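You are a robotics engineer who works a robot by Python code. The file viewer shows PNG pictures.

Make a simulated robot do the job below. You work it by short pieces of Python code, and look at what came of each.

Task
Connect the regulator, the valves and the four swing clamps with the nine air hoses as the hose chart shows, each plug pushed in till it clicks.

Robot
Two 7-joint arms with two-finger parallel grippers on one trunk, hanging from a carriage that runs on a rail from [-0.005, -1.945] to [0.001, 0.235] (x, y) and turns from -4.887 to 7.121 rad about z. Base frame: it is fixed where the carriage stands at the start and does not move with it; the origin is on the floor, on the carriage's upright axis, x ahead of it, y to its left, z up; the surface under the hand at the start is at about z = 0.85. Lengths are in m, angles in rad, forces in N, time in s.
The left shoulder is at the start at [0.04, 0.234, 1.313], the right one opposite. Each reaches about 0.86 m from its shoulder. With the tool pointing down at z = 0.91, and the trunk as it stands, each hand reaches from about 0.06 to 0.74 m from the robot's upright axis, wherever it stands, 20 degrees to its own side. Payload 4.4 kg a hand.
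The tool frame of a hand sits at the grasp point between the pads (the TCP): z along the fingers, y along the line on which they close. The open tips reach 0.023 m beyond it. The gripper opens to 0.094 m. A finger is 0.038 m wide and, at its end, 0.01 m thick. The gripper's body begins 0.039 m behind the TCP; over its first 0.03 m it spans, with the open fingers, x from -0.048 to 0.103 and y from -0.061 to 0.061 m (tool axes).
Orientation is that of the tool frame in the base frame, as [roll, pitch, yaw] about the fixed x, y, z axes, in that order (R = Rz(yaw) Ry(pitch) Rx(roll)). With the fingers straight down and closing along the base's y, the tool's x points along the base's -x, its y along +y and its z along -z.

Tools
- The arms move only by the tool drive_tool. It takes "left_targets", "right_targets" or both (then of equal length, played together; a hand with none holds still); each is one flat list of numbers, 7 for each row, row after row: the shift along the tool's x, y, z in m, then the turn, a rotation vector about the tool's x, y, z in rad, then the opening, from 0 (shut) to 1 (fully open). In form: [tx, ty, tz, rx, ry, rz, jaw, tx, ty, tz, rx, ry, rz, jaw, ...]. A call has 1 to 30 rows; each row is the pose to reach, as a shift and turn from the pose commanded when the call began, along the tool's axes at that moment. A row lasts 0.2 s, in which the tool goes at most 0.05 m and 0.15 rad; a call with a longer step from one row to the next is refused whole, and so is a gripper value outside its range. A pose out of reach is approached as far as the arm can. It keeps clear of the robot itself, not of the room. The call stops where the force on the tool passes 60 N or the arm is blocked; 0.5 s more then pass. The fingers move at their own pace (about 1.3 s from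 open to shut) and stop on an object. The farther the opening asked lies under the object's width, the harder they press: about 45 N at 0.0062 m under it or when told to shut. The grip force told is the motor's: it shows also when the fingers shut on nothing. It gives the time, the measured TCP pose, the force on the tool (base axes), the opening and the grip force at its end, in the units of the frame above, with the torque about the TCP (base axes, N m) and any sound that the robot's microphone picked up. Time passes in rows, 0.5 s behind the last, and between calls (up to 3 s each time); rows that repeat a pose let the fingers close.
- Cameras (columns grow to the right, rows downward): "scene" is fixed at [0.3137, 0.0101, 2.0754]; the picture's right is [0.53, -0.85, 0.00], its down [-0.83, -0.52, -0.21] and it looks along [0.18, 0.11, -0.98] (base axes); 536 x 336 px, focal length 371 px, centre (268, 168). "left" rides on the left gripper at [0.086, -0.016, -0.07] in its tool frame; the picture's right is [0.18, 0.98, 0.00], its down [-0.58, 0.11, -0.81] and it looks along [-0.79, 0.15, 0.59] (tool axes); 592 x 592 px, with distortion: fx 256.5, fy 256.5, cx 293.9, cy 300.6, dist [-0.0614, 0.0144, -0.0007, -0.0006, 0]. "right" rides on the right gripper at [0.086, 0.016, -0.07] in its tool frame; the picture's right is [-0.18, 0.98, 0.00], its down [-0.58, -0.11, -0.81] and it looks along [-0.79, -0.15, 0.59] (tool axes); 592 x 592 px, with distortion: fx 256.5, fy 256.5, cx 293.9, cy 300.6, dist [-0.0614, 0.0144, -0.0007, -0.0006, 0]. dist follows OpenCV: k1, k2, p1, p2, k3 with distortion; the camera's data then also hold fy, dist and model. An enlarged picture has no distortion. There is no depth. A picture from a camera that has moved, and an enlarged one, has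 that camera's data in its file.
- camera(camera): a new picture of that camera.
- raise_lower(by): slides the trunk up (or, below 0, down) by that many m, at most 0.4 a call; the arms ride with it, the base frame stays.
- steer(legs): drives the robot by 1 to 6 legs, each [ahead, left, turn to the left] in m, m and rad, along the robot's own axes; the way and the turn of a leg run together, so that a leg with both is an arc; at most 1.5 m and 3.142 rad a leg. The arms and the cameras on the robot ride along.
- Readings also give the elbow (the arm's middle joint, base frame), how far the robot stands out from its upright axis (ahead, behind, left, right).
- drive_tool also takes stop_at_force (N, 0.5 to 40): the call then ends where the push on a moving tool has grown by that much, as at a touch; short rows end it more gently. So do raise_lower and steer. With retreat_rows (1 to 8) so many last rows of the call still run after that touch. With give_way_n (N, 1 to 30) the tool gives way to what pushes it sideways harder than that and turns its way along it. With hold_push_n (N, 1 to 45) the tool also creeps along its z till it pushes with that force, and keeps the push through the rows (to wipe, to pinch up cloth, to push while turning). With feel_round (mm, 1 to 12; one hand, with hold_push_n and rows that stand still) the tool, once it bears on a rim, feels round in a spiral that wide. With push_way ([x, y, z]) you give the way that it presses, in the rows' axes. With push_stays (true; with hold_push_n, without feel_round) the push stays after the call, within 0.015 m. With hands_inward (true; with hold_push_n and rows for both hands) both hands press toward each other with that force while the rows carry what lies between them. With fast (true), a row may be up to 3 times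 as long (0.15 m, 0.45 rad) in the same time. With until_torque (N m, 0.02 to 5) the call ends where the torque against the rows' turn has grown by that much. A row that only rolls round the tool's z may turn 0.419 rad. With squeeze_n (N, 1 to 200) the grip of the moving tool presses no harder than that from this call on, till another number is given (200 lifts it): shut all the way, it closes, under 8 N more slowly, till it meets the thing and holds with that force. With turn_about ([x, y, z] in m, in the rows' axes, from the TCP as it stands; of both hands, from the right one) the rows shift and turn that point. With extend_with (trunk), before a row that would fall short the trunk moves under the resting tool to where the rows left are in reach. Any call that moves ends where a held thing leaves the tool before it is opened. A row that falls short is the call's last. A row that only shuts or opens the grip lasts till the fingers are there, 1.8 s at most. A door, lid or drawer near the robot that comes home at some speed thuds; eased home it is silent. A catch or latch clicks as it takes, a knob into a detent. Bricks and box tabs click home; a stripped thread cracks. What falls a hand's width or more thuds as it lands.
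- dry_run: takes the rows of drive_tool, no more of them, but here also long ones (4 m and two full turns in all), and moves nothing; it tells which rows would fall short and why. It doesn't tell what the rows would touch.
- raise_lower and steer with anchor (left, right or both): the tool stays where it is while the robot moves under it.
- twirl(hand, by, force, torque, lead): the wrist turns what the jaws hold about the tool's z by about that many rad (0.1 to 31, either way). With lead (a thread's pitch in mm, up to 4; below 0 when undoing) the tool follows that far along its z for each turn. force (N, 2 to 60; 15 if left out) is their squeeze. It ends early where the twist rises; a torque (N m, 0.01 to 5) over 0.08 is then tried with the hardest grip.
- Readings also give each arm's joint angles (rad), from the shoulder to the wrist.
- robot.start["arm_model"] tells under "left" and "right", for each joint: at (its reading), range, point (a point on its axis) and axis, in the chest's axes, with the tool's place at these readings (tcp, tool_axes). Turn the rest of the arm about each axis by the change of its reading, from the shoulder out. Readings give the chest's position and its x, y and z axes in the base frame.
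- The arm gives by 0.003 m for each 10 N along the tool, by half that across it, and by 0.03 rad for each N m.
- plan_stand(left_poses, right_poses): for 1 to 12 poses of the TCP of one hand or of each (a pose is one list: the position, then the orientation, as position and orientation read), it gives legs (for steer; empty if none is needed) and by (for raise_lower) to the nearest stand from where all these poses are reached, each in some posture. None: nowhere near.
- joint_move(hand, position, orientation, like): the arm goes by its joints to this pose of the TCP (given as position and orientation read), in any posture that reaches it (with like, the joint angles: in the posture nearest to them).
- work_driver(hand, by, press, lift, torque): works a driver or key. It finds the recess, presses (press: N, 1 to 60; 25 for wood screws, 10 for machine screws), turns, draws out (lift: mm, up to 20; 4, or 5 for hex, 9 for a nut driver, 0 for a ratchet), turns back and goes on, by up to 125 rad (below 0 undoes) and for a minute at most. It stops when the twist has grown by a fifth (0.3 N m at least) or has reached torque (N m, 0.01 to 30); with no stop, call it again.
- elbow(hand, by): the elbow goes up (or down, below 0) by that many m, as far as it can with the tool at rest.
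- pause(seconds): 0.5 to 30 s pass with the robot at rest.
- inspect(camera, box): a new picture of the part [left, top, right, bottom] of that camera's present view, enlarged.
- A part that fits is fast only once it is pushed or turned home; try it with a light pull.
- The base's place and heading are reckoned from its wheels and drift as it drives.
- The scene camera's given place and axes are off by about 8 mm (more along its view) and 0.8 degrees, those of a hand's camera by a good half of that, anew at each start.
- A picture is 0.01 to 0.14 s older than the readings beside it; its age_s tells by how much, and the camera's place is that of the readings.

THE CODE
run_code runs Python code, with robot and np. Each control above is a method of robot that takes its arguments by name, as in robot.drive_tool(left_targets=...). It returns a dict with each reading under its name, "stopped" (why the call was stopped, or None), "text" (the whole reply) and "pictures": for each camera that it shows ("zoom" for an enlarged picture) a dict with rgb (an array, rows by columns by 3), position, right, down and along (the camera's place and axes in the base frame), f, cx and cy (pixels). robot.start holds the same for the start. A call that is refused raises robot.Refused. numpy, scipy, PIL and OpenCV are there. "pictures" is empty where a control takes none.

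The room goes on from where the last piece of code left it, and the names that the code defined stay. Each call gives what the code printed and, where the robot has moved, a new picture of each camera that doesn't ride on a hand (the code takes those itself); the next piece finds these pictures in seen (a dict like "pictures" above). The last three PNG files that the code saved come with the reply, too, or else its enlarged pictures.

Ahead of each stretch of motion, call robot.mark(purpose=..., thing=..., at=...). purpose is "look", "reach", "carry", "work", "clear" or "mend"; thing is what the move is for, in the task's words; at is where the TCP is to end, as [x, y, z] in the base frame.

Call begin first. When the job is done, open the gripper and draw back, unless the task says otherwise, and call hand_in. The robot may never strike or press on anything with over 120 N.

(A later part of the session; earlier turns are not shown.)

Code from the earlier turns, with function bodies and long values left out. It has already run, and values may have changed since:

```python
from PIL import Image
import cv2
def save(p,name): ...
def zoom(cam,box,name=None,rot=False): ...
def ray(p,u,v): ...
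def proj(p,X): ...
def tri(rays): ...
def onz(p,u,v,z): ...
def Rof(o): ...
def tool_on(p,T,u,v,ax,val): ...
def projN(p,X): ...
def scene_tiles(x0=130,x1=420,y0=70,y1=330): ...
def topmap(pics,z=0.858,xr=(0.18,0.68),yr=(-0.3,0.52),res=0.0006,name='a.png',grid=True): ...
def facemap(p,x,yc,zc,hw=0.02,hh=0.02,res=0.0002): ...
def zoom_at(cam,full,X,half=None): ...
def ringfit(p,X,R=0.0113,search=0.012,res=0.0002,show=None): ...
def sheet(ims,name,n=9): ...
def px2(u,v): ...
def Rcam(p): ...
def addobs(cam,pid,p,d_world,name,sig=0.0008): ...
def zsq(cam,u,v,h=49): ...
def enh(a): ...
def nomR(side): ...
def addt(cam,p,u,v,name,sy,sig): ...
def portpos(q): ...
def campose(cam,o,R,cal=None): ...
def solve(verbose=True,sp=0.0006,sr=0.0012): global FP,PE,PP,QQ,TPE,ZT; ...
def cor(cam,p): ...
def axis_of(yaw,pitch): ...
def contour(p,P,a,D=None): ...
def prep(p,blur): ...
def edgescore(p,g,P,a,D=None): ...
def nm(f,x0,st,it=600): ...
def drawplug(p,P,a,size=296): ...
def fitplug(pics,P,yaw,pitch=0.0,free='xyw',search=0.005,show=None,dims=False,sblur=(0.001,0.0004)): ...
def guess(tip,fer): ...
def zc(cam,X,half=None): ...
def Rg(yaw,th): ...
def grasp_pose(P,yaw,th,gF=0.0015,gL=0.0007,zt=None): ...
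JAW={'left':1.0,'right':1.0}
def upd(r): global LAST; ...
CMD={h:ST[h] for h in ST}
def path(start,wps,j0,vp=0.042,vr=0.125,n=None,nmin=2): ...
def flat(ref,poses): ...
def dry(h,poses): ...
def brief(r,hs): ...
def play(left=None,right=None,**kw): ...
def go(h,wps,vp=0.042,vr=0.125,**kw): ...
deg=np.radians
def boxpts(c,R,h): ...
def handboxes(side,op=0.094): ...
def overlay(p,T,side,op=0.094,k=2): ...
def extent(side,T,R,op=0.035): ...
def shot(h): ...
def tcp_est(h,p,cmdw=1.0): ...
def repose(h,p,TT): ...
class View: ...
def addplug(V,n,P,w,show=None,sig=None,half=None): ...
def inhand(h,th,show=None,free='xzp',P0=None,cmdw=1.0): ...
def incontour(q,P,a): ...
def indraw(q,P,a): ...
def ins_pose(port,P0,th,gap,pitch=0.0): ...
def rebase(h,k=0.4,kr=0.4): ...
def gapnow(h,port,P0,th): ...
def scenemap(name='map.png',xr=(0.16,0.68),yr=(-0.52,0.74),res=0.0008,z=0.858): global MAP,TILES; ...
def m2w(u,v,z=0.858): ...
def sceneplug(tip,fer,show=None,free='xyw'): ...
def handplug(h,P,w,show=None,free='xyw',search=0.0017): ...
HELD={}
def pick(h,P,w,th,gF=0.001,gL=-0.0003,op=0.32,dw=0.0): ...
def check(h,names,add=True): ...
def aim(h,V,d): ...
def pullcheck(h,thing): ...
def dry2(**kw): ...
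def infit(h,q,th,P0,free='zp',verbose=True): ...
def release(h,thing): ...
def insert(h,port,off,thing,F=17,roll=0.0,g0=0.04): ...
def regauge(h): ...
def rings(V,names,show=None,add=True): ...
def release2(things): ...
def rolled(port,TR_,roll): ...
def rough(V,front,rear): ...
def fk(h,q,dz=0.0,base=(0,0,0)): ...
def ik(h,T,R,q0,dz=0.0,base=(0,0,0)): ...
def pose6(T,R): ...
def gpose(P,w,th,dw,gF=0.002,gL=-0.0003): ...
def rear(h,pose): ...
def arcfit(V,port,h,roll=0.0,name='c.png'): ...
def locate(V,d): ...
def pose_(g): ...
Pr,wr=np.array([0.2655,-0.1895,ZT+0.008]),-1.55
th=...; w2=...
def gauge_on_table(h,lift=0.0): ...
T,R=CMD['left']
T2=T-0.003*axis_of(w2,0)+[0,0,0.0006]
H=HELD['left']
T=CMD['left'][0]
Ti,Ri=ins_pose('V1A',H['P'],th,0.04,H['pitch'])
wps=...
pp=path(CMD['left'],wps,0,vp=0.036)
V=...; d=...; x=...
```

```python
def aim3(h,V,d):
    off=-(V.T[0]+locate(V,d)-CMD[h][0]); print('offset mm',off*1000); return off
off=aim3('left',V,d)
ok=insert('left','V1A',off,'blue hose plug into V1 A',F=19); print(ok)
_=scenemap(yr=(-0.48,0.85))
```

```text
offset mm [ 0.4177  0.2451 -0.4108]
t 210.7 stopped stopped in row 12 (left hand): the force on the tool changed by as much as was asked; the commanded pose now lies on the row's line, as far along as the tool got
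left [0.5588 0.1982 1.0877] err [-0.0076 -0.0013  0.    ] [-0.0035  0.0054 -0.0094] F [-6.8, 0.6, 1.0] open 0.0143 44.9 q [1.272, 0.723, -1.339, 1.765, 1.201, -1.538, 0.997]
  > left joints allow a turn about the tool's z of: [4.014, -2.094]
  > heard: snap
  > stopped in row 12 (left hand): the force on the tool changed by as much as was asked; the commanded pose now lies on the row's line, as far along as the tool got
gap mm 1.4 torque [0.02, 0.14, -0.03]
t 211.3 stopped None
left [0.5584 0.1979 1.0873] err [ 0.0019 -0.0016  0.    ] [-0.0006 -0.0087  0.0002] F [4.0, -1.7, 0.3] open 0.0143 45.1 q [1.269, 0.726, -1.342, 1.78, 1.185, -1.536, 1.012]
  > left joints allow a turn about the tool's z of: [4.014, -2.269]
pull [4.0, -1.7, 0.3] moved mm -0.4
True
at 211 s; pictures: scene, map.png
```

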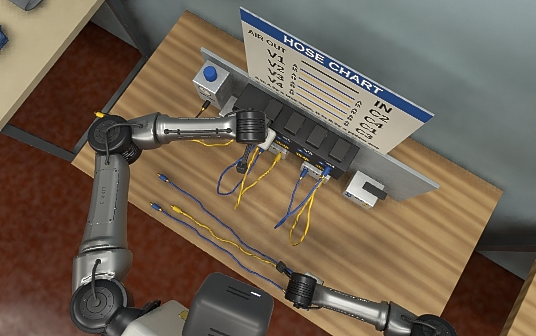

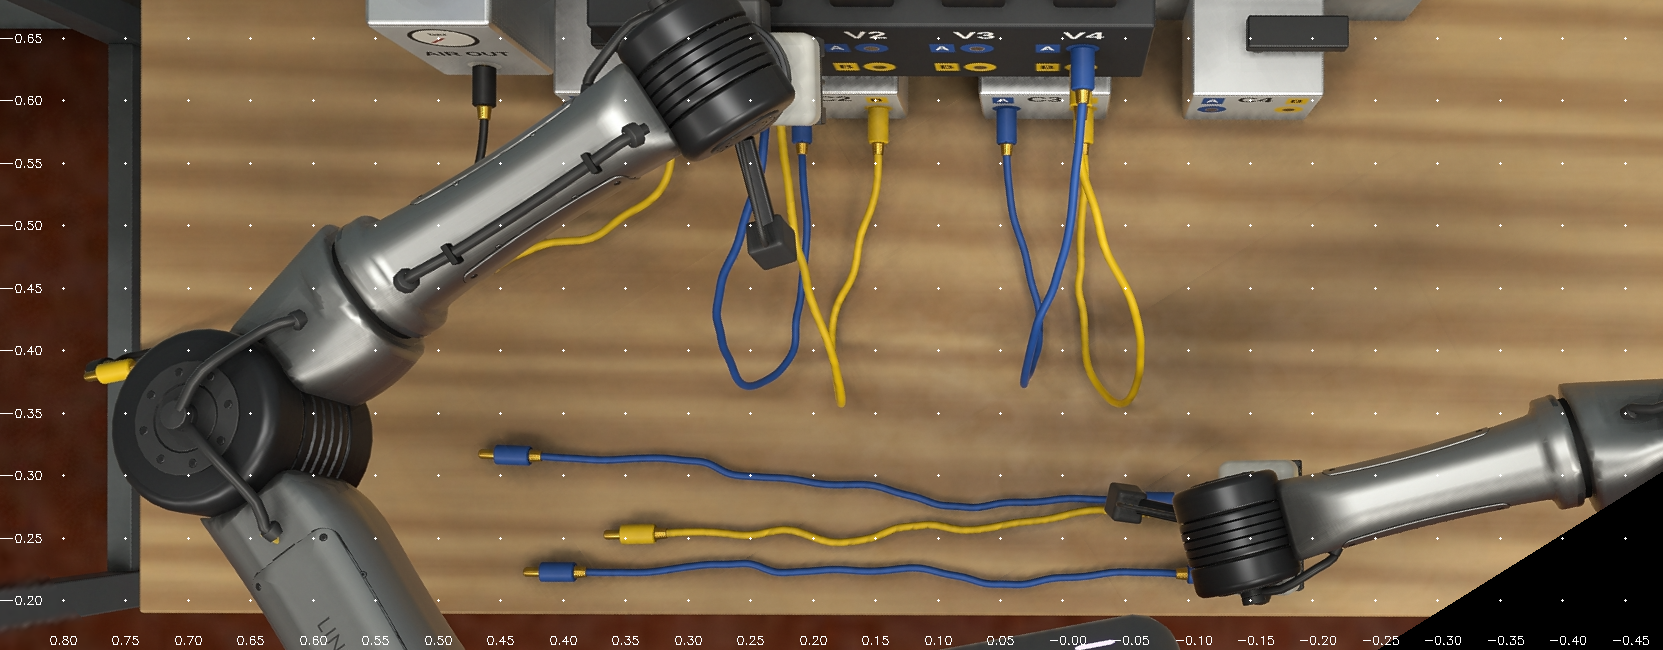

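```python
show=[]; Pl,wl=sceneplug((604,534),(666,534),show); thl=deg(23); Tl,Rl=grasp_pose(Pl,wl,thl)
T,R=CMD['left']
lp=path((T,R),[(T+[-0.02,0,0.035],R,0.36),(np.array([0.41,0.30,1.09]),Rg(0.5,deg(12)),0.36),(np.array([0.30,0.34,0.97]),Rg(1.2,deg(18)),0.33),(Tl+[0,0,0.03],Rl,0.3)],0.33)
if dry2(left=lp+[(Tl,Rl,0.3)]):
    release2({'left':'blue hose plug in V1 A'})
    robot.mark(purpose='reach',thing='yellow hose for C4 B and V2 B, left plug',at=Tl.tolist())
    play(left=lp); rebase('left',0.25,0.25)
    Pl2,wl2=handplug('left',Pl,wl,show,search=0.0034); VL=View('left')
    pc=VL.z(Pl2-0.01*axis_of(wl2,0),50); x,s=fitplug([pc],Pl2,wl2,free='xyzwp',search=0,sblur=(0.0003,0.00012),show=show); print(x[:5],s)
    Pr2,wr2=handplug('right',Pr,wr,show,search=0.005); VR=View('right')
    pc=VR.z(Pr2-0.01*axis_of(wr2,0),50); x,s=fitplug([pc],Pr2,wr2,free='xyzwp',search=0,sblur=(0.0003,0.00012),show=show); print(x[:5],s)
    Image.fromarray(np.hstack([VL.full['rgb'],VR.full['rgb']])).save('b.png')
sheet(show,'a.png',5)
```

```text
plug [0.2528 0.3523 0.8579 1.5975 0.    ] 3.23
every row is in reach
t 212.0 stopped None
left [0.5563 0.2004 1.0869] err [-0.0018  0.0009 -0.0004] [-0.0025 -0.0006 -0.0002] F [0.3, -0.3, 0.7] open 0.0312 0.1 q [1.267, 0.728, -1.339, 1.777, 1.192, -1.534, 1.009]
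  > left joints allow a turn about the tool's z of: [4.014, -2.094]
t 215.9 stopped None
left [0.2523 0.324  0.9083] err [-0.0013 -0.0004 -0.0008] [-0.0004 -0.0024  0.0021] F [0.4, 0.0, 0.1] open 0.0324 0.2 q [0.639, 1.112, -1.504, 2.335, 0.637, -1.716, 2.923]
  > left joints allow a turn about the tool's z of: [6.283, -0.175]
hand fit [0.2526 0.3515 0.8579 1.5911 0.    ] [-0.2214 -0.8742  0.    ] -0.006 1.91 pose-cmd [-0.1616 -0.0517 -0.5367]
[0.2526 0.3513 0.8582 1.574  0.0827] 2.0476118626598865
hand fit [ 0.266  -0.1911  0.8579 -1.5452  0.    ] [ 0.4949 -1.5771  0.    ] 0.005 2.4 pose-cmd [-0.5499 -0.4696  0.1702]
[ 0.2659 -0.1924  0.8568 -1.5453 -0.0017] 2.4738048816155453
at 216 s; pictures: scene, b.png, a.png
```

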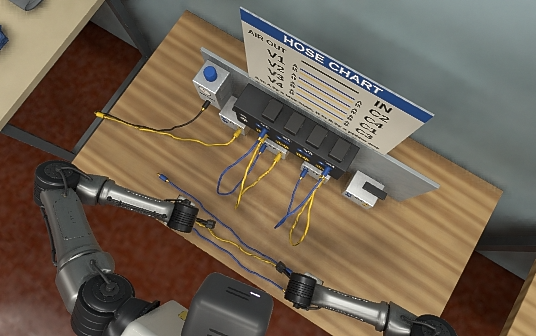

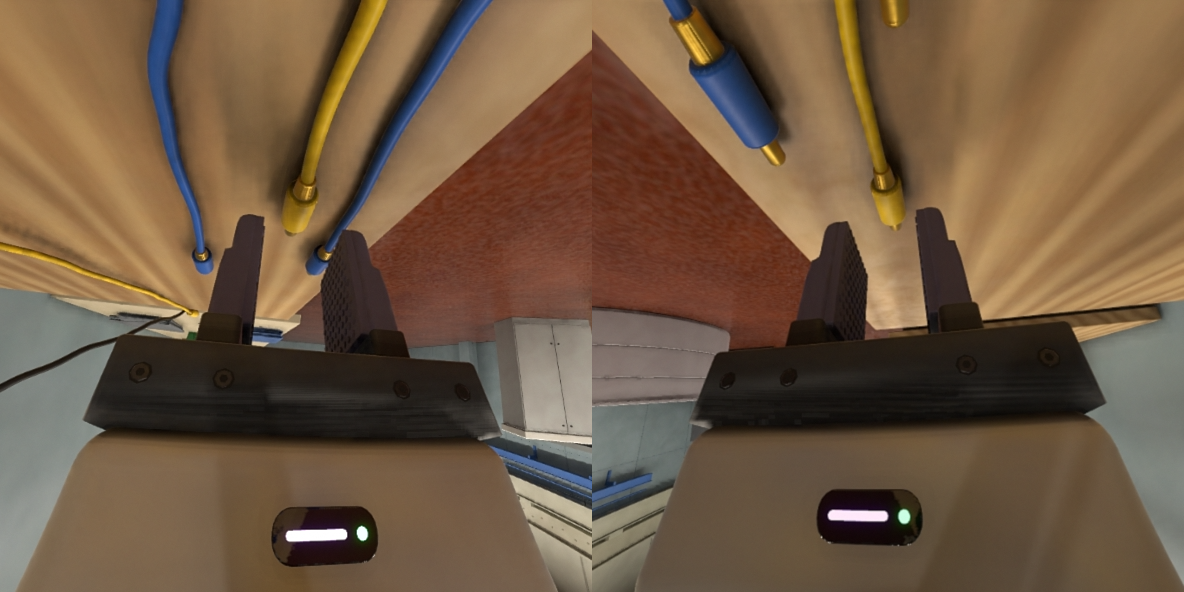

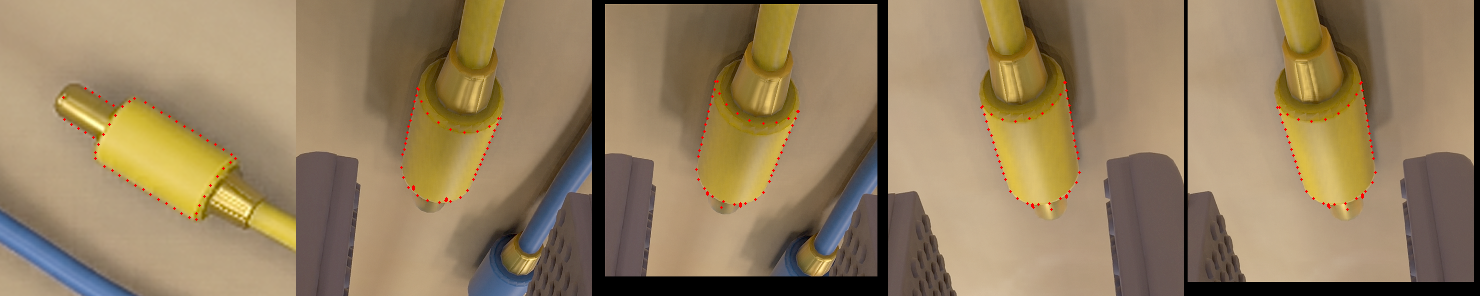

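```python
def pick2(spec):
    rows={}
    for h,(P,w,th_,gF,op,dw) in spec.items():
        T,R=gpose(P,w,th_,dw,gF); rows[h]=path(CMD[h],[(T+[0,0,0.01],R,op),(T,R,op)],JAW[h],vp=0.014,n=6)+[(T,R,op),(T,R,0.0),(T,R,0.0)]
        HELD[h]=dict(th=th_,pitch=0.0,P=np.array([gF+0.019*np.cos(th_)+0.023*np.sin(th_),0,0.0077-0.019*np.sin(th_)-0.023*np.cos(th_)]))
    play(**rows); ims=[]; out={}
    for h in spec:
        print(h); out[h]=gauge_on_table(h,lift=0.0003); ims.append(np.array(Image.open('a.png')))
    Image.fromarray(np.hstack(ims)).save('a.png'); return out
X=pick2({'left':(Pl2-(VL.T[0]-CMD['left'][0])*[1,1,0],wl2,thl,0.002,0.28,0.0),'right':(Pr2-(VR.T[0]-CMD['right'][0])*[1,1,0],wr2,deg(18),0.0025,0.3,0.0)})
```

```text
t 218.6 stopped None
left [0.2545 0.3232 0.8787] err [0.0012 0.0001 0.0006] [ 0.0016 -0.0005  0.0012] F [-0.1, -0.3, 3.4] open 0.0142 44.9 q [0.6, 1.075, -1.52, 2.257, 0.586, -1.667, 2.911]
right [ 0.266  -0.1628  0.8785] err [0.0002 0.0001 0.0012] [-0.0019  0.0015  0.0021] F [-0.1, -0.4, -1.1] open 0.014 45.2 q [1.045, 0.583, -2.002, 2.185, -2.306, 1.616, 0.209]
  > left joints allow a turn about the tool's z of: [6.283, -0.175]
  > right joints allow a turn about the tool's z of: [3.316, -3.491]
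left
0.002 low end off table mm -0.49 pitch -0.001
0 low end off table mm 0.01 pitch -0.011
-0.002 low end off table mm 0.61 pitch -0.016
-0.004 low end off table mm 1.2 pitch -0.012
in hand [0.     0.     0.0341] yaw,pitch [ 0.     -0.0104] 1.72
dx 0.00016659554299731192 ahead of F mm 2.1665955429973125
right
0.002 low end off table mm -0.46 pitch 0.005
0 low end off table mm 0.3 pitch -0.015
-0.002 low end off table mm 1.02 pitch -0.018
-0.004 low end off table mm 1.74 pitch -0.03
in hand [0.     0.     0.3616] yaw,pitch [ 0.     -0.0113] 1.95
dx 0.000767615628554073 ahead of F mm 3.267615628554071
at 219 s; pictures: scene, a.png
```

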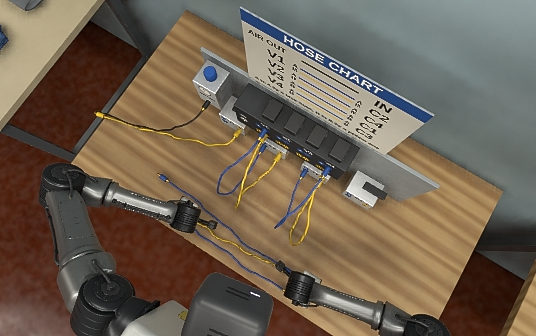

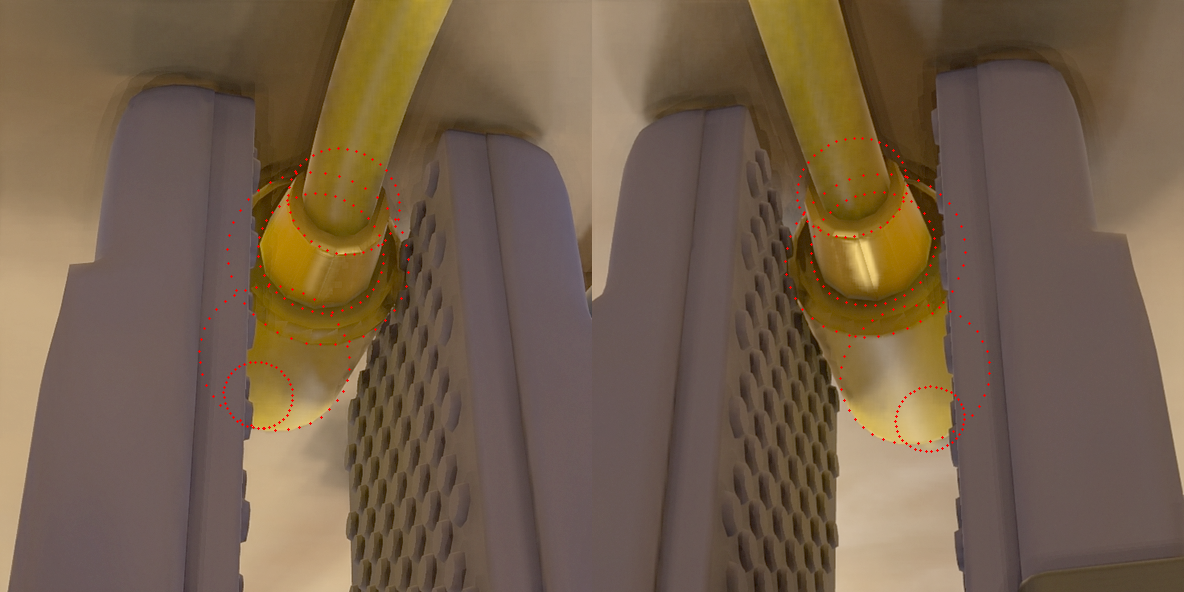

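```python
for h in X: HELD[h]['P']=X[h][:3].copy()
def both(lw,rw,vp=0.034,lead=0):
    n=max(len(path(CMD['left'],lw,0,vp)),len(path(CMD['right'],rw,0,vp)))
    lp=path(CMD['left'],lw,0,n=n); rp=path(CMD['right'],rw,0,n=n)
    print(n,'span',round(float(np.linalg.norm(rear('left',CMD['left'])-rear('right',CMD['right']))),3),[round(float(np.linalg.norm(rear('left',a)-rear('right',b))),3) for a,b in zip(lp,rp)]); return lp,rp
thr=deg(18); Ti,Ri=ins_pose('C4B',HELD['right']['P'],thr,0.04)
TL_,RL_=CMD['left']; TR_,RR_=CMD['right']
lw=[(TL_+[0.015,-0.02,0.04],Rg(1.45,deg(20)),0),(np.array([0.335,0.22,1.02]),Rg(1.0,deg(16)),0),(np.array([0.40,0.11,1.11]),Rg(0.45,deg(20)),0)]
rw=[(TR_+[0.015,0.005,0.04],Rg(-1.42,thr),0),(np.array([0.36,-0.175,1.0]),Rg(-0.85,thr),0),(np.array([0.48,-0.18,0.96]),Rg(-0.2,thr),0),(Ti,Ri,0)]
lp,rp=both(lw,rw)
if dry2(left=lp,right=rp):
    robot.mark(purpose='carry',thing='yellow hose to C4 B and V2 B',at=ins_pose('C4B',HELD['right']['P'],thr,0.0)[0].tolist())
    play(left=lp,right=rp); rebase('left',0.25,0.25); rebase('right',0.25,0.25)
    V,d=check('right',['C4A']); x=regauge('right'); dd=arcfit(V,'C4B','right')
```

```text
16 span 0.469 [0.463, 0.452, 0.441, 0.432, 0.422, 0.411, 0.399, 0.387, 0.376, 0.367, 0.36, 0.355, 0.352, 0.355, 0.361, 0.364]
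every row is in reach
t 222.3 stopped None
left [0.3987 0.1101 1.1106] err [-0.0013  0.0001  0.0006] [ 0.0005  0.0003 -0.0012] F [0.6, -0.3, -0.3] open 0.0138 45.4 q [1.445, 0.576, -1.613, 2.299, 1.127, -1.754, 2.149]
right [ 0.5169 -0.1768  0.91  ] err [-0.0003 -0.0015  0.0001] [ 0.0044 -0.0029 -0.0012] F [-0.1, 0.1, -0.5] open 0.014 44.8 q [1.422, 0.595, -2.114, 1.756, -2.229, 0.93, -1.639]
  > left joints allow a turn about the tool's z of: [5.411, -0.873]
  > right joints allow a turn about the tool's z of: [5.585, -1.571]
pose-cmd [-0.2433 -0.0631  0.0642] [ 0.0012 -0.0022 -0.0013]
C4A [ 0.     -1.5972  0.1122] [0.011  0.011  5.0441] 
in hand [0.     0.     0.1132] yaw,pitch [ 0.     -0.0086] 1.8
arc C4B [ 0.     -1.3599  0.0781] 3.82
at 222 s; pictures: scene, b.png, a.png, c.png
```

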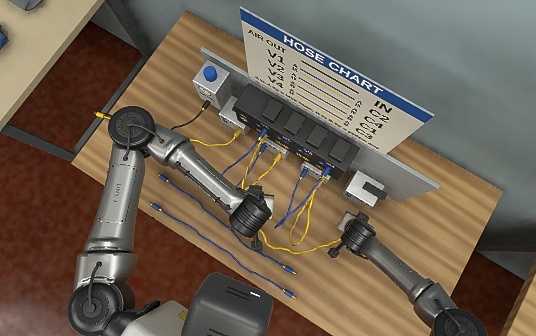

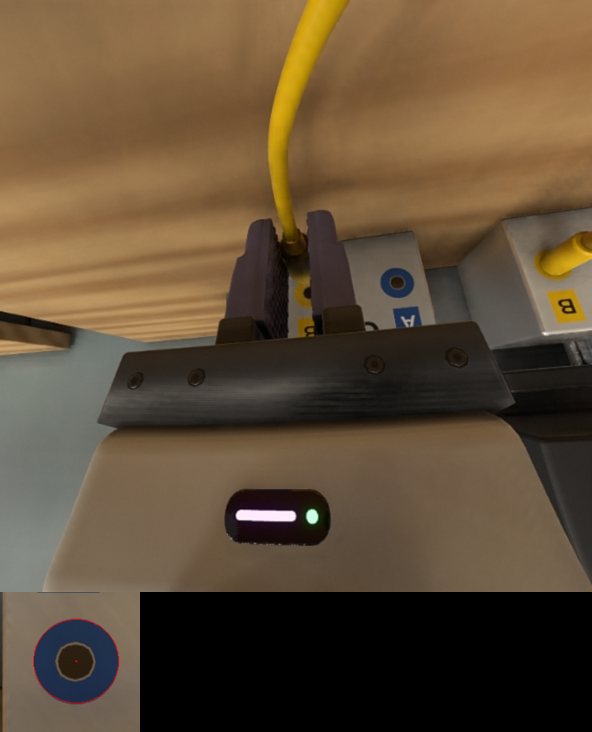

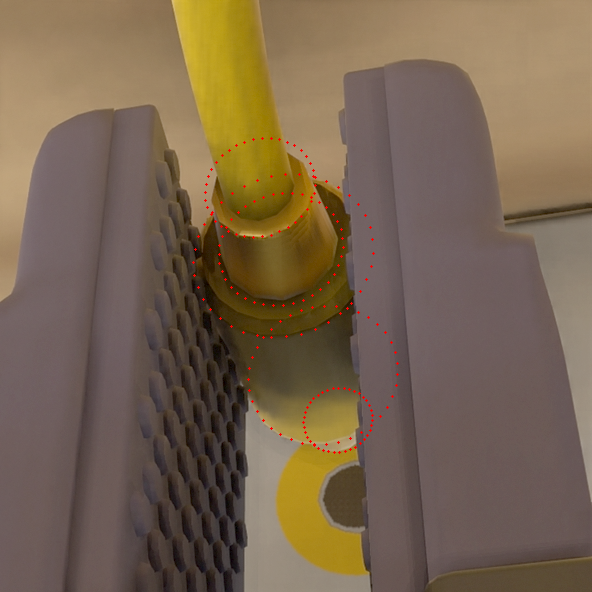

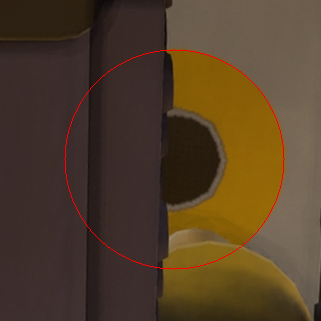

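```python
HELD['right']['P']=x[:3].copy()
ok=insert('right','C4B',np.array([0,-0.0011,0.0]),'yellow hose plug into C4 B',F=19); print(ok)
_=scenemap(xr=(0.18,0.68),yr=(-0.4,0.55),res=0.0007); x=regauge('left')
```

```text
t 225.1 stopped None
right [ 0.5574 -0.1761  0.9094] err [-0.006   0.0004 -0.0004] [-0.0005  0.0122 -0.0008] F [-9.6, 1.0, 1.9] open 0.014 44.8 q [1.428, 0.543, -2.096, 1.592, -2.093, 0.881, -1.789]
  > right joints allow a turn about the tool's z of: [5.585, -1.396]
  > heard: snap
gap mm -0.2 torque [-0.02, 0.14, -0.04]
t 225.7 stopped None
right [ 0.5573 -0.1761  0.9093] err [ 0.0009  0.0004 -0.0001] [ 0.0006  0.0052 -0.0015] F [2.2, 0.6, -2.8] open 0.014 45.3 q [1.424, 0.548, -2.096, 1.6, -2.108, 0.881, -1.775]
  > right joints allow a turn about the tool's z of: [5.585, -1.396]
pull [2.2, 0.6, -2.8] moved mm -0.1
True
in hand [0.     0.     0.1903] yaw,pitch [ 0.     -0.0077] 2.39
at 226 s; pictures: scene, map.png, a.png
```

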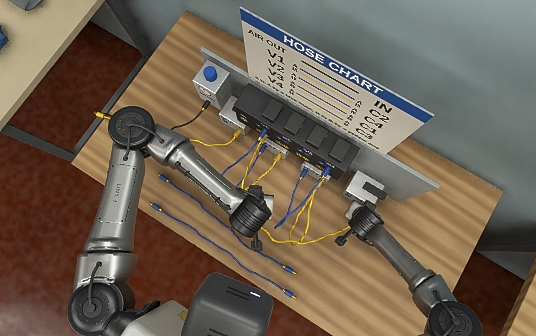

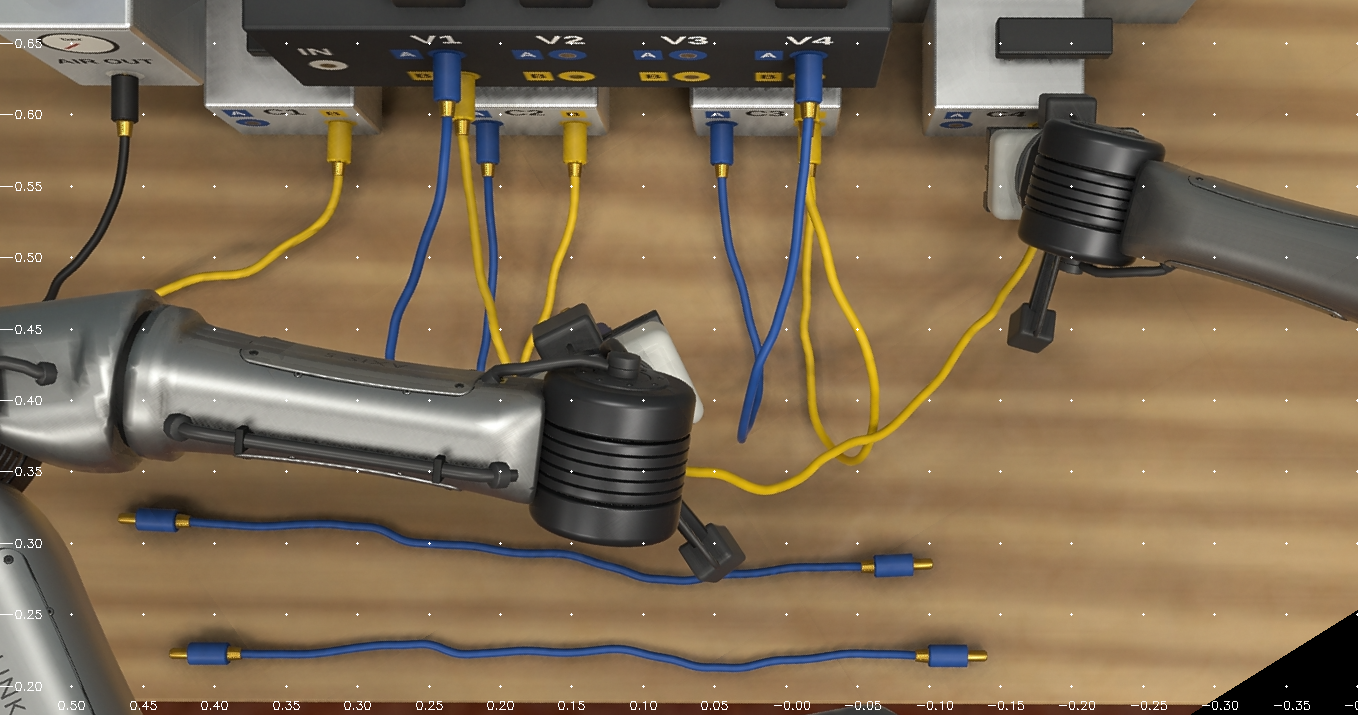

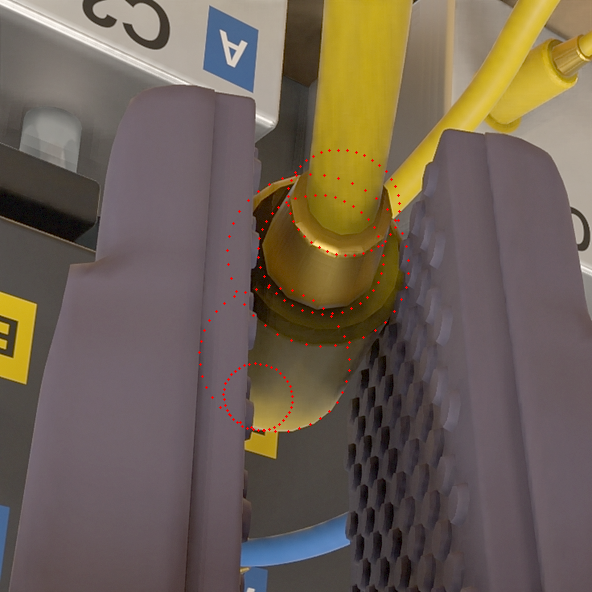

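```python
show=[]; Pr,wr=sceneplug((932,564),(862,567),show); thr=deg(14); Tr,Rr=grasp_pose(Pr,wr,thr)
H=HELD['left']; H['P']=x[:3].copy(); Ti,Ri=ins_pose('V2B',H['P'],H['th'],0.04)
w=release2({'right':'yellow hose plug in C4 B'})
rp=path(CMD['right'],[w['right'],(np.array([0.43,-0.20,1.0]),Rg(-0.6,deg(15)),0.36),(np.array([0.32,-0.13,1.0]),Rg(-1.25,deg(12)),0.36),(Tr+[0,0,0.035],Rr,0.34)],JAW['right'])
lp=path(CMD['left'],[(np.array([0.48,0.125,1.08]),Rg(0.1,H['th']),0),(Ti,Ri,0)],0,vp=0.022); print(len(lp),len(rp))
if dry2(left=lp,right=rp):
    robot.mark(purpose='carry',thing='yellow hose from C4 B to V2 B; the right hand goes to the next blue hose',at=ins_pose('V2B',H['P'],H['th'],0.0)[0].tolist())
    play(left=lp,right=rp); rebase('left',0.25,0.25); rebase('right',0.25,0.25)
    V,d=check('left',['V3B','V3A','IN','C4A','C1A']); x=regauge('left'); dd=arcfit(V,'V2B','left'); off=aim3('left',V,d)
```

```text
plug [ 0.2851 -0.0881  0.8579 -1.526   0.    ] 3.34
t 227.2 stopped None
right [ 0.5555 -0.177   0.9095] err [-0.0018 -0.0005  0.0001] [ 0.0006  0.0042 -0.0005] F [0.6, -0.1, 0.5] open 0.0312 0.0 q [1.424, 0.55, -2.096, 1.604, -2.114, 0.881, -1.772]
  > right joints allow a turn about the tool's z of: [5.585, -1.396]
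9 17
every row is in reach
t 231.2 stopped None
left [0.5178 0.1298 1.0408] err [-0.0001  0.0004  0.0003] [ 0.0024  0.0004 -0.0047] F [0.5, 0.2, -0.4] open 0.0138 44.7 q [1.395, 0.644, -1.71, 1.957, 0.944, -1.323, 1.421]
right [ 0.2814 -0.0622  0.9129] err [-0.0025  0.0004  0.0004] [-0.0008  0.0025  0.0018] F [0.4, 0.2, -0.3] open 0.033 0.0 q [1.133, 0.333, -1.939, 2.11, -2.126, 1.618, 0.295]
  > left joints allow a turn about the tool's z of: [4.887, -2.793]
  > right joints allow a turn about the tool's z of: [2.967, -3.665]
pose-cmd [-0.1004  0.1061 -0.1607] [ 0.0008  0.0009 -0.0035]
V3B [ 0.     -0.7435 -0.2473] [0.011  0.011  7.1487] 
V3A [ 0.     -2.2645  0.7742] [0.0112 0.0107 0.7154] left out
IN [ 0.     -1.4606 -0.1941] [0.0109 0.011  6.7352] 
C1A [ 0.     -2.1154  0.6549] [0.0109 0.0109 5.3783] 
in hand [ 0.      0.     -0.0471] yaw,pitch [ 0.     -0.0051] 2.28
arc V2B [ 0.     -0.8582 -0.1949] 5.72
offset mm [ 0.8347 -1.0103 -0.1601]
at 231 s; pictures: scene, b.png, a.png, c.png
```

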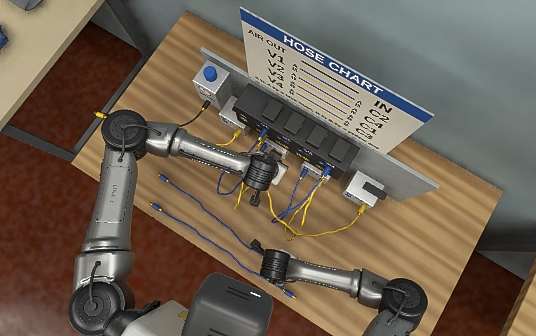

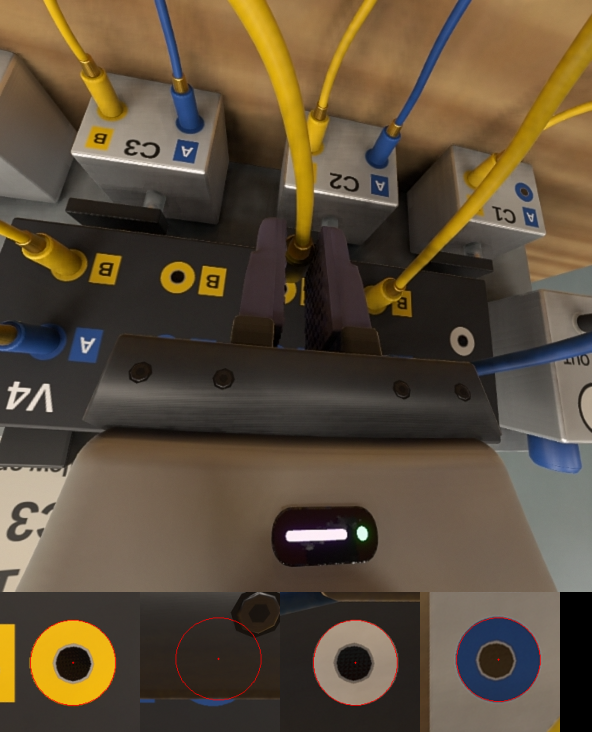

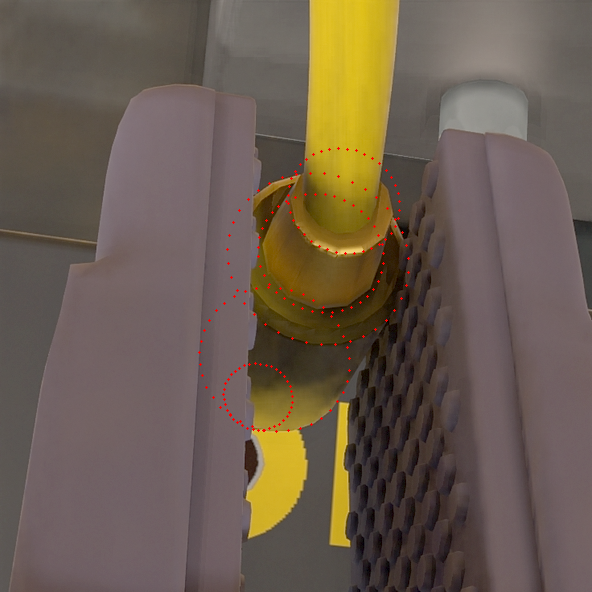

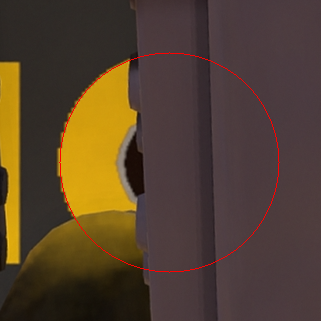

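```python
H['P']=x[:3].copy()
ok=insert('left','V2B',np.array([0.0005,-0.0008,-0.0001]),'yellow hose plug into V2 B',F=19); print(ok)
_=scenemap(yr=(-0.48,0.85)); VS=View('scene'); save(VS.z(np.array([0.385,0.76,0.855])),'a.png')
```

```text
t 233.9 stopped None
left [0.5572 0.1294 1.04  ] err [-0.0074  0.0009 -0.0004] [ 0.0006  0.0084 -0.0004] F [-16.2, 1.4, 3.8] open 0.0138 44.8 q [1.401, 0.597, -1.698, 1.799, 0.993, -1.271, 1.319]
  > left joints allow a turn about the tool's z of: [4.712, -2.967]
  > heard: snap
gap mm 1.2 torque [0.02, 0.2, 0.13]
t 234.6 stopped None
left [0.5568 0.1294 1.04  ] err [ 0.0024  0.0009 -0.    ] [ 0.0005 -0.0076  0.0026] F [7.7, -0.2, -4.0] open 0.0138 45.4 q [1.395, 0.604, -1.698, 1.819, 0.969, -1.272, 1.339]
  > left joints allow a turn about the tool's z of: [4.712, -2.967]
pull [7.7, -0.2, -4.0] moved mm -0.4
True
at 235 s; pictures: scene, map.png, a.png
```

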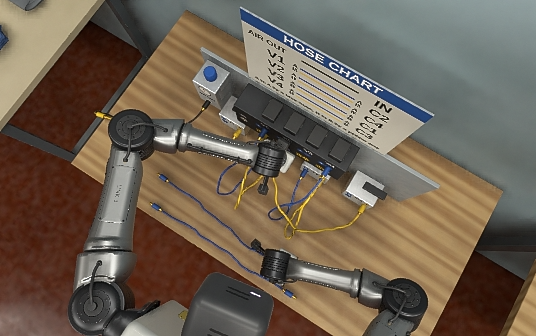

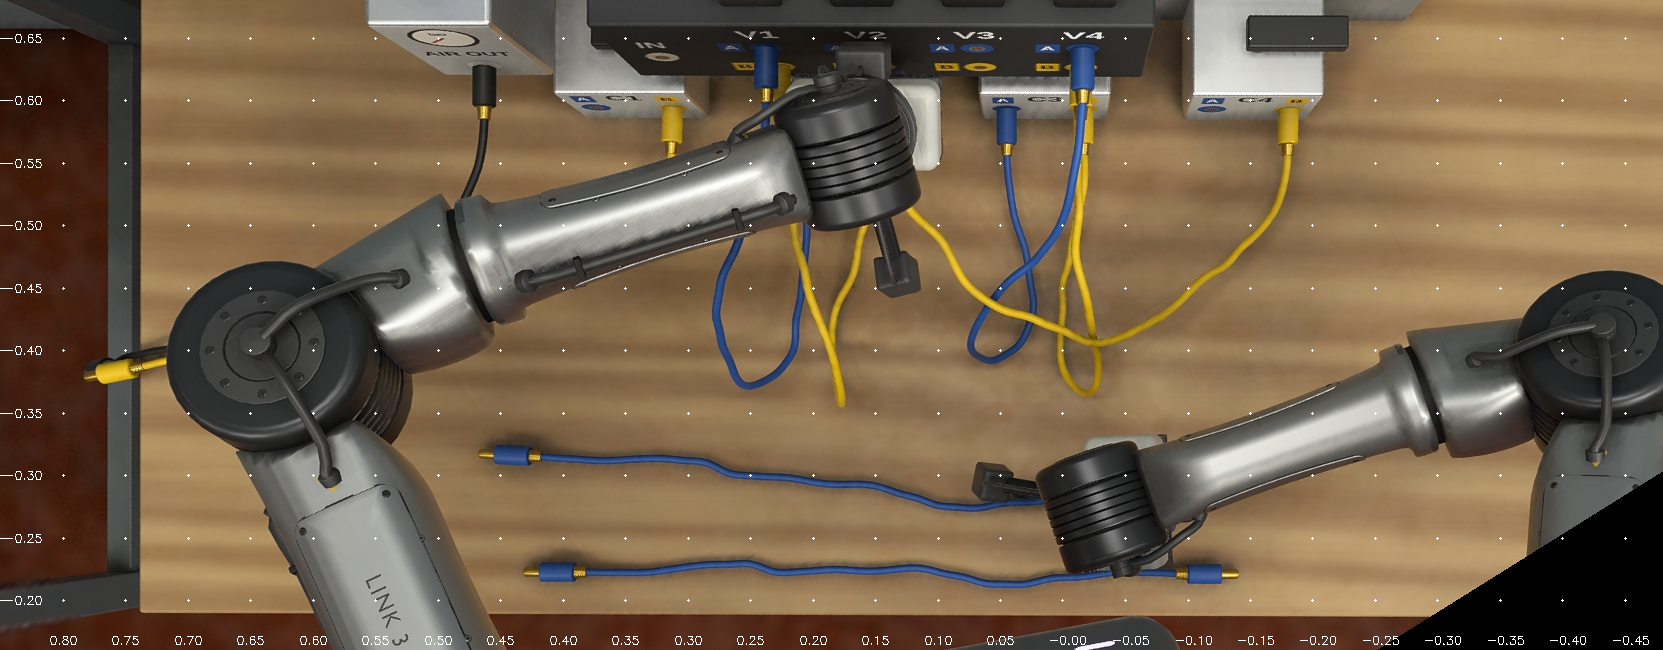

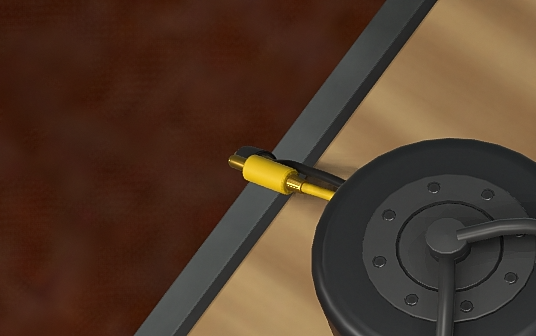

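```python
zsY=VS.z(np.array([0.385,0.76,0.855])); thl=deg(23)
T,R=CMD['left']; Th,Rh=np.array([0.388,0.735,0.925]),Rg(1.76,thl)
lp=path((T,R),[(T+[-0.02,0,0.04],R,0.36),(np.array([0.44,0.27,1.12]),Rg(0.45,thl),0.36),(np.array([0.385,0.53,1.04]),Rg(1.25,thl),0.36),(Th,Rh,0.34)],0.33)
if dry2(left=lp+[(Th+[0,0.01,-0.06],Rh,0.3)]):
    release2({'left':'yellow hose plug in V2 B'})
    robot.mark(purpose='reach',thing='free end of the yellow hose in C1 B, for V3 B',at=[0.387,0.745,0.875])
    play(left=lp); rebase('left',0.25,0.25); VL=View('left'); save(VL.full,'b.png'); zl=VL.z(np.array([0.385,0.76,0.85]),70); save(zl,'a.png')
```

```text
every row is in reach
t 235.4 stopped None
left [0.5576 0.1288 1.0398] err [ 0.0001  0.0003 -0.0002] [-0.0061  0.0004 -0.0002] F [0.8, -0.9, 0.8] open 0.0309 0.1 q [1.395, 0.602, -1.695, 1.815, 0.977, -1.271, 1.333]
  > left joints allow a turn about the tool's z of: [4.712, -2.967]
t 240.2 stopped None
left [0.3873 0.7363 0.9238] err [-0.0007  0.0013 -0.0012] [ 0.0049 -0.0015  0.0016] F [0.2, -0.5, -0.3] open 0.032 0.0 q [1.15, 1.333, -1.806, 1.182, 1.251, -0.991, 1.848]
  > left joints allow a turn about the tool's z of: [4.887, -1.047]
at 240 s; pictures: scene, b.png, a.png
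```

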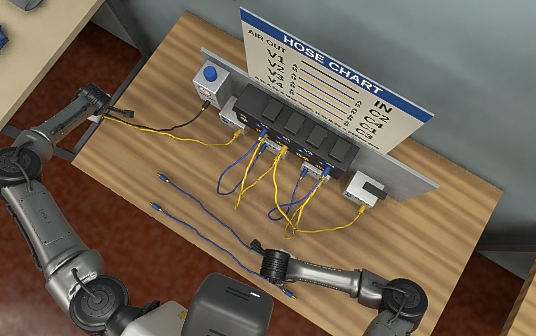

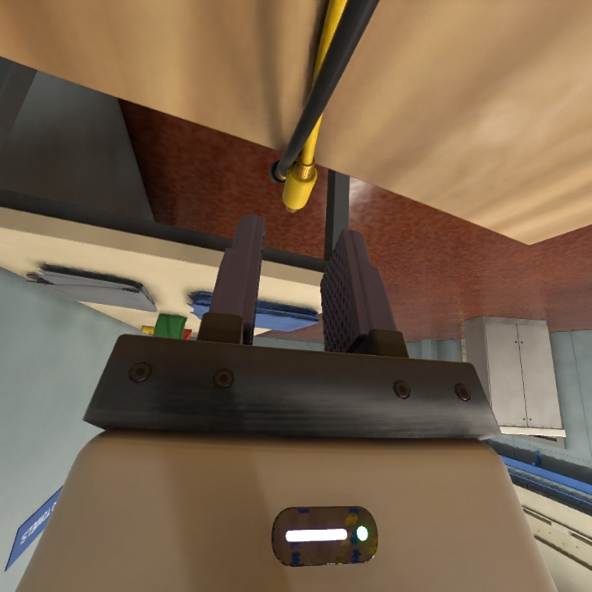

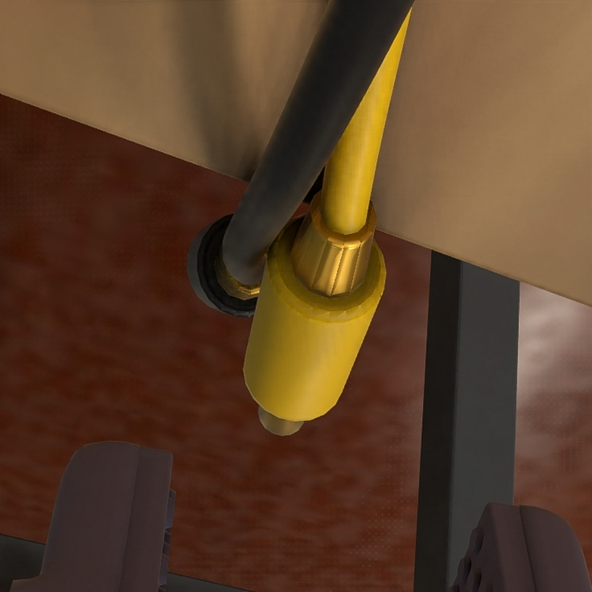

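```python
show=[]
A,_e=tri([ray(zsY,244,167),ray(zl,290,385)]); B,_e2=tri([ray(zsY,292,181),ray(zl,328,270)]); print(A,_e,B,_e2)
dv=A-B; x,s=fitplug([zsY,zl],A,np.arctan2(dv[1],dv[0]),np.arcsin(dv[2]/np.linalg.norm(dv)),free='xyzwp',search=0,show=show,sblur=(0.0008,0.0004,0.0002)); print(x[:5],s); XY=x.copy()
sheet(show,'a.png',2)
VS=View('scene'); z1_=VS.z(np.array([0.42,0.62,0.88])); Image.fromarray(np.vstack([cv2.resize(enh(zsY['rgb'])[110:230,200:392],(536,335),interpolation=cv2.INTER_CUBIC),z1_['rgb']])).save('b.png')
zl2=cor('left',repose('left',zoom('left',[210,0,410,200],'c.png'),VL.T))
```

```text
[0.3795 0.7771 0.8501] [0.0003, 0.0003] [0.3868 0.7429 0.8577] [0.0001, 0.0001]
[ 0.3813  0.7713  0.8526  1.7364 -0.0183] 3.507996149931123
at 240 s; pictures: a.png, b.png, c.png
```

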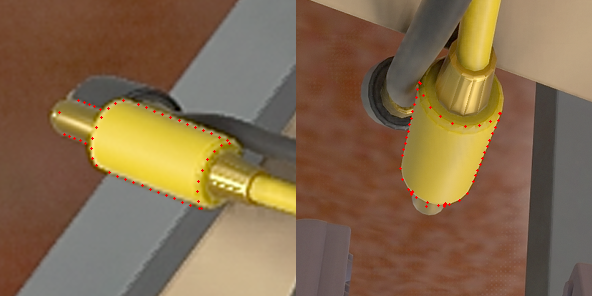

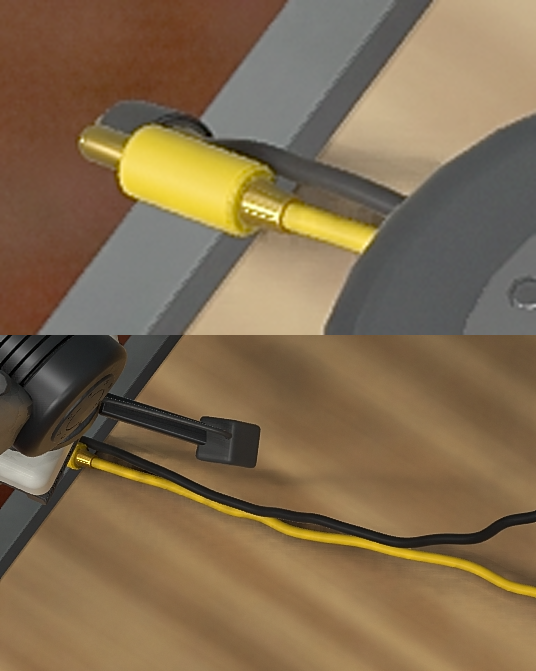

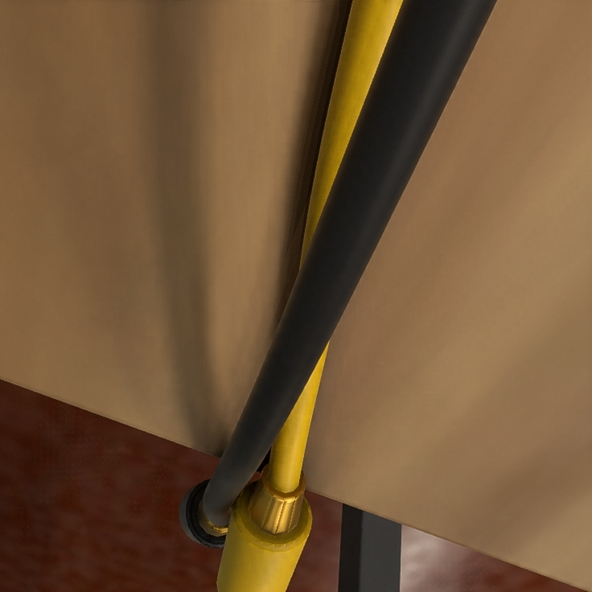

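```python
def curve(pa,A,pb,B):
    B=np.array(B,float); t=np.linspace(0,len(B)-1,200); Bi=np.stack([np.interp(t,range(len(B)),B[:,k]) for k in(0,1)],1); out=[]
    for a in A:
        c=[tri([ray(pa,*a),ray(pb,*b)]) for b in Bi]; e=[np.linalg.norm(np.cross(X-ray(pa,*a)[0],ray(pa,*a)[1])) for X,_ in c]; i=int(np.argmin(e)); out.append(c[i][0]); print(c[i][0],round(e[i]*1000,2),i)
    return np.array(out)
k=536/192; sc_=[(200+u/k,110+v/k) for u,v in((235,152),(270,160),(300,172),(370,195))]
Kc=curve(zsY,sc_,zl,[(238,275),(243,245),(268,195),(310,115),(365,10)])
aY=axis_of(XY[3],0); lY=np.array([-aY[1],aY[0],0])
for X in Kc: print('s,l,h',(X-XY[:3])@aY*1000,(X-XY[:3])@lY*1000,(X-XY[:3])[2]*1000)
print('edge',onz(zl,100,128,ZT),onz(zl,480,266,ZT))
print('black plug rear',tri([ray(zsY,200+195/k,110+135/k),ray(zl,236,268)]),'front',tri([ray(zsY,200+125/k,110+125/k),ray(zl,228,268)]))
```

```text
[0.3935 0.7623 0.8424] 0.01 35
[0.3956 0.7507 0.8493] 0.02 60
[0.3965 0.7413 0.8535] 0.01 87
[0.3994 0.7184 0.8661] 0.02 134
s,l,h -10.971944737486535 -10.549054030116707 -10.214466579370306
s,l,h -22.693086129833286 -10.693054687994012 -3.2700273241682565
s,l,h -32.18733509395725 -10.054797869048683 0.8894729618252883
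s,l,h -55.198149658545645 -9.121492432761867 13.474305633182526
edge [0.4169 0.7418 0.8499] [0.3655 0.7421 0.8499]
black plug rear (array([0.3917, 0.7766, 0.8334]), [0.001, 0.001]) front (array([0.3868, 0.8057, 0.8089]), [0.0012, 0.0012])
at 240 s; pictures: none, as the robot has not moved
```

```python
th1=deg(10); Pc=XY[:3]-(VL.T[0]-CMD['left'][0])*[1,1,1]*0.5; R1=Rg(XY[3],th1)
Lc=Pc-0.015*aY+[0,0,-0.0055]; T1=Lc-R1@[0.019,0,0.023]
wn=2.08; Pn=np.array([0.283,0.695,ZT+0.0088]); R2=Rg(wn,th1); T2=Pn-0.015*axis_of(wn,0)+[0,0,-0.0055]-R2@[0.019,0,0.023]
p1=path(CMD['left'],[(T1+[0,0,0.014],R1,0.27),(T1,R1,0.27)],JAW['left'],vp=0.016)+[(T1,R1,0.27),(T1,R1,0.0),(T1,R1,0.0)]
p2=path((T1,R1),[(T1+[-0.008,-0.004,0.022],R1,0),((T1+T2)/2+[0,0.004,0.03],Rg(1.92,th1),0),(T2+[0.002,0,0.014],R2,0),(T2,R2,0)],0,vp=0.024)
if dry2(left=p1+p2):
    robot.mark(purpose='mend',thing='take the yellow free end off the table edge',at=T1.tolist())
    play(left=p1); VL=View('left'); save(VL.z(XY[:3]-0.012*aY,75),'a.png')
```

```text
every row is in reach
t 242.5 stopped None
left [0.3821 0.77   0.8737] err [ 0.0008 -0.0008  0.0003] [-0.005   0.0028 -0.0032] F [0.9, -0.8, 0.6] open 0.0144 45.2 q [0.942, 1.18, -1.688, 0.714, 1.791, -0.888, 1.269]
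  > left joints allow a turn about the tool's z of: [4.189, -1.745]
at 243 s; pictures: scene, a.png
```

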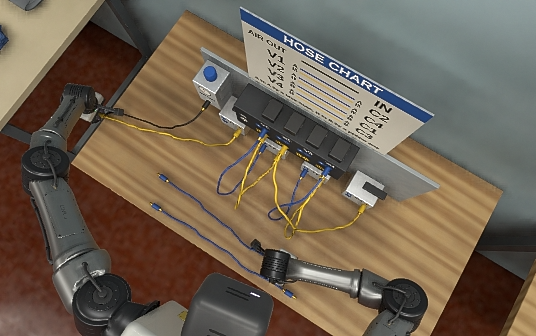

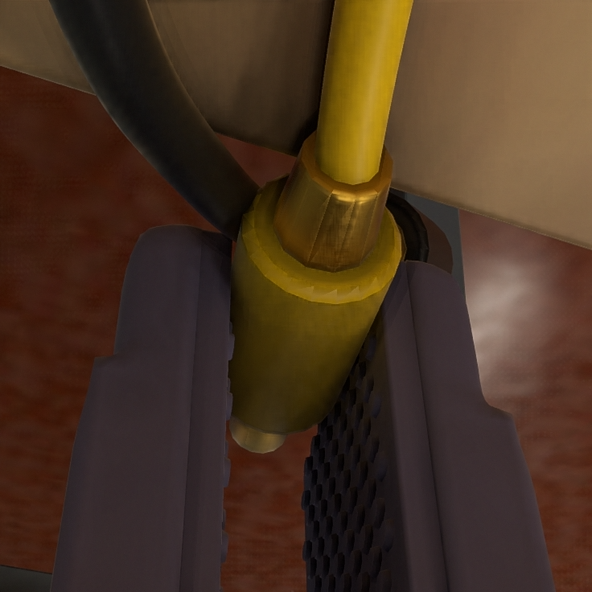

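```python
Tg,Rgp=grasp_pose(Pn,wn,thl)
p3=[(T2,R2,0.3)]+path((T2,R2),[(T2+[0,0,0.016],R2,0.32),(Tg+[0,0,0.03],Rgp,0.32)],0.3,vp=0.02)
robot.mark(purpose='mend',thing='set the yellow free end on the table to grip it further back',at=T2.tolist())
play(left=p2+p3); rebase('left',0.25,0.25); VL=View('left'); save(VL.full,'b.png'); _=scenemap(xr=(0.18,0.68),yr=(0.1,0.85),res=0.0007)
```

```text
t 246.3 stopped None
left [0.296  0.6716 0.9085] err [-0.0006  0.001  -0.0006] [ 0.0008 -0.0002 -0.0016] F [0.2, 0.3, 0.1] open 0.0303 0.0 q [0.97, 1.494, -1.714, 1.562, 1.148, -1.093, 2.388]
  > left joints allow a turn about the tool's z of: [5.411, -0.524]
at 246 s; pictures: scene, b.png, map.png
```

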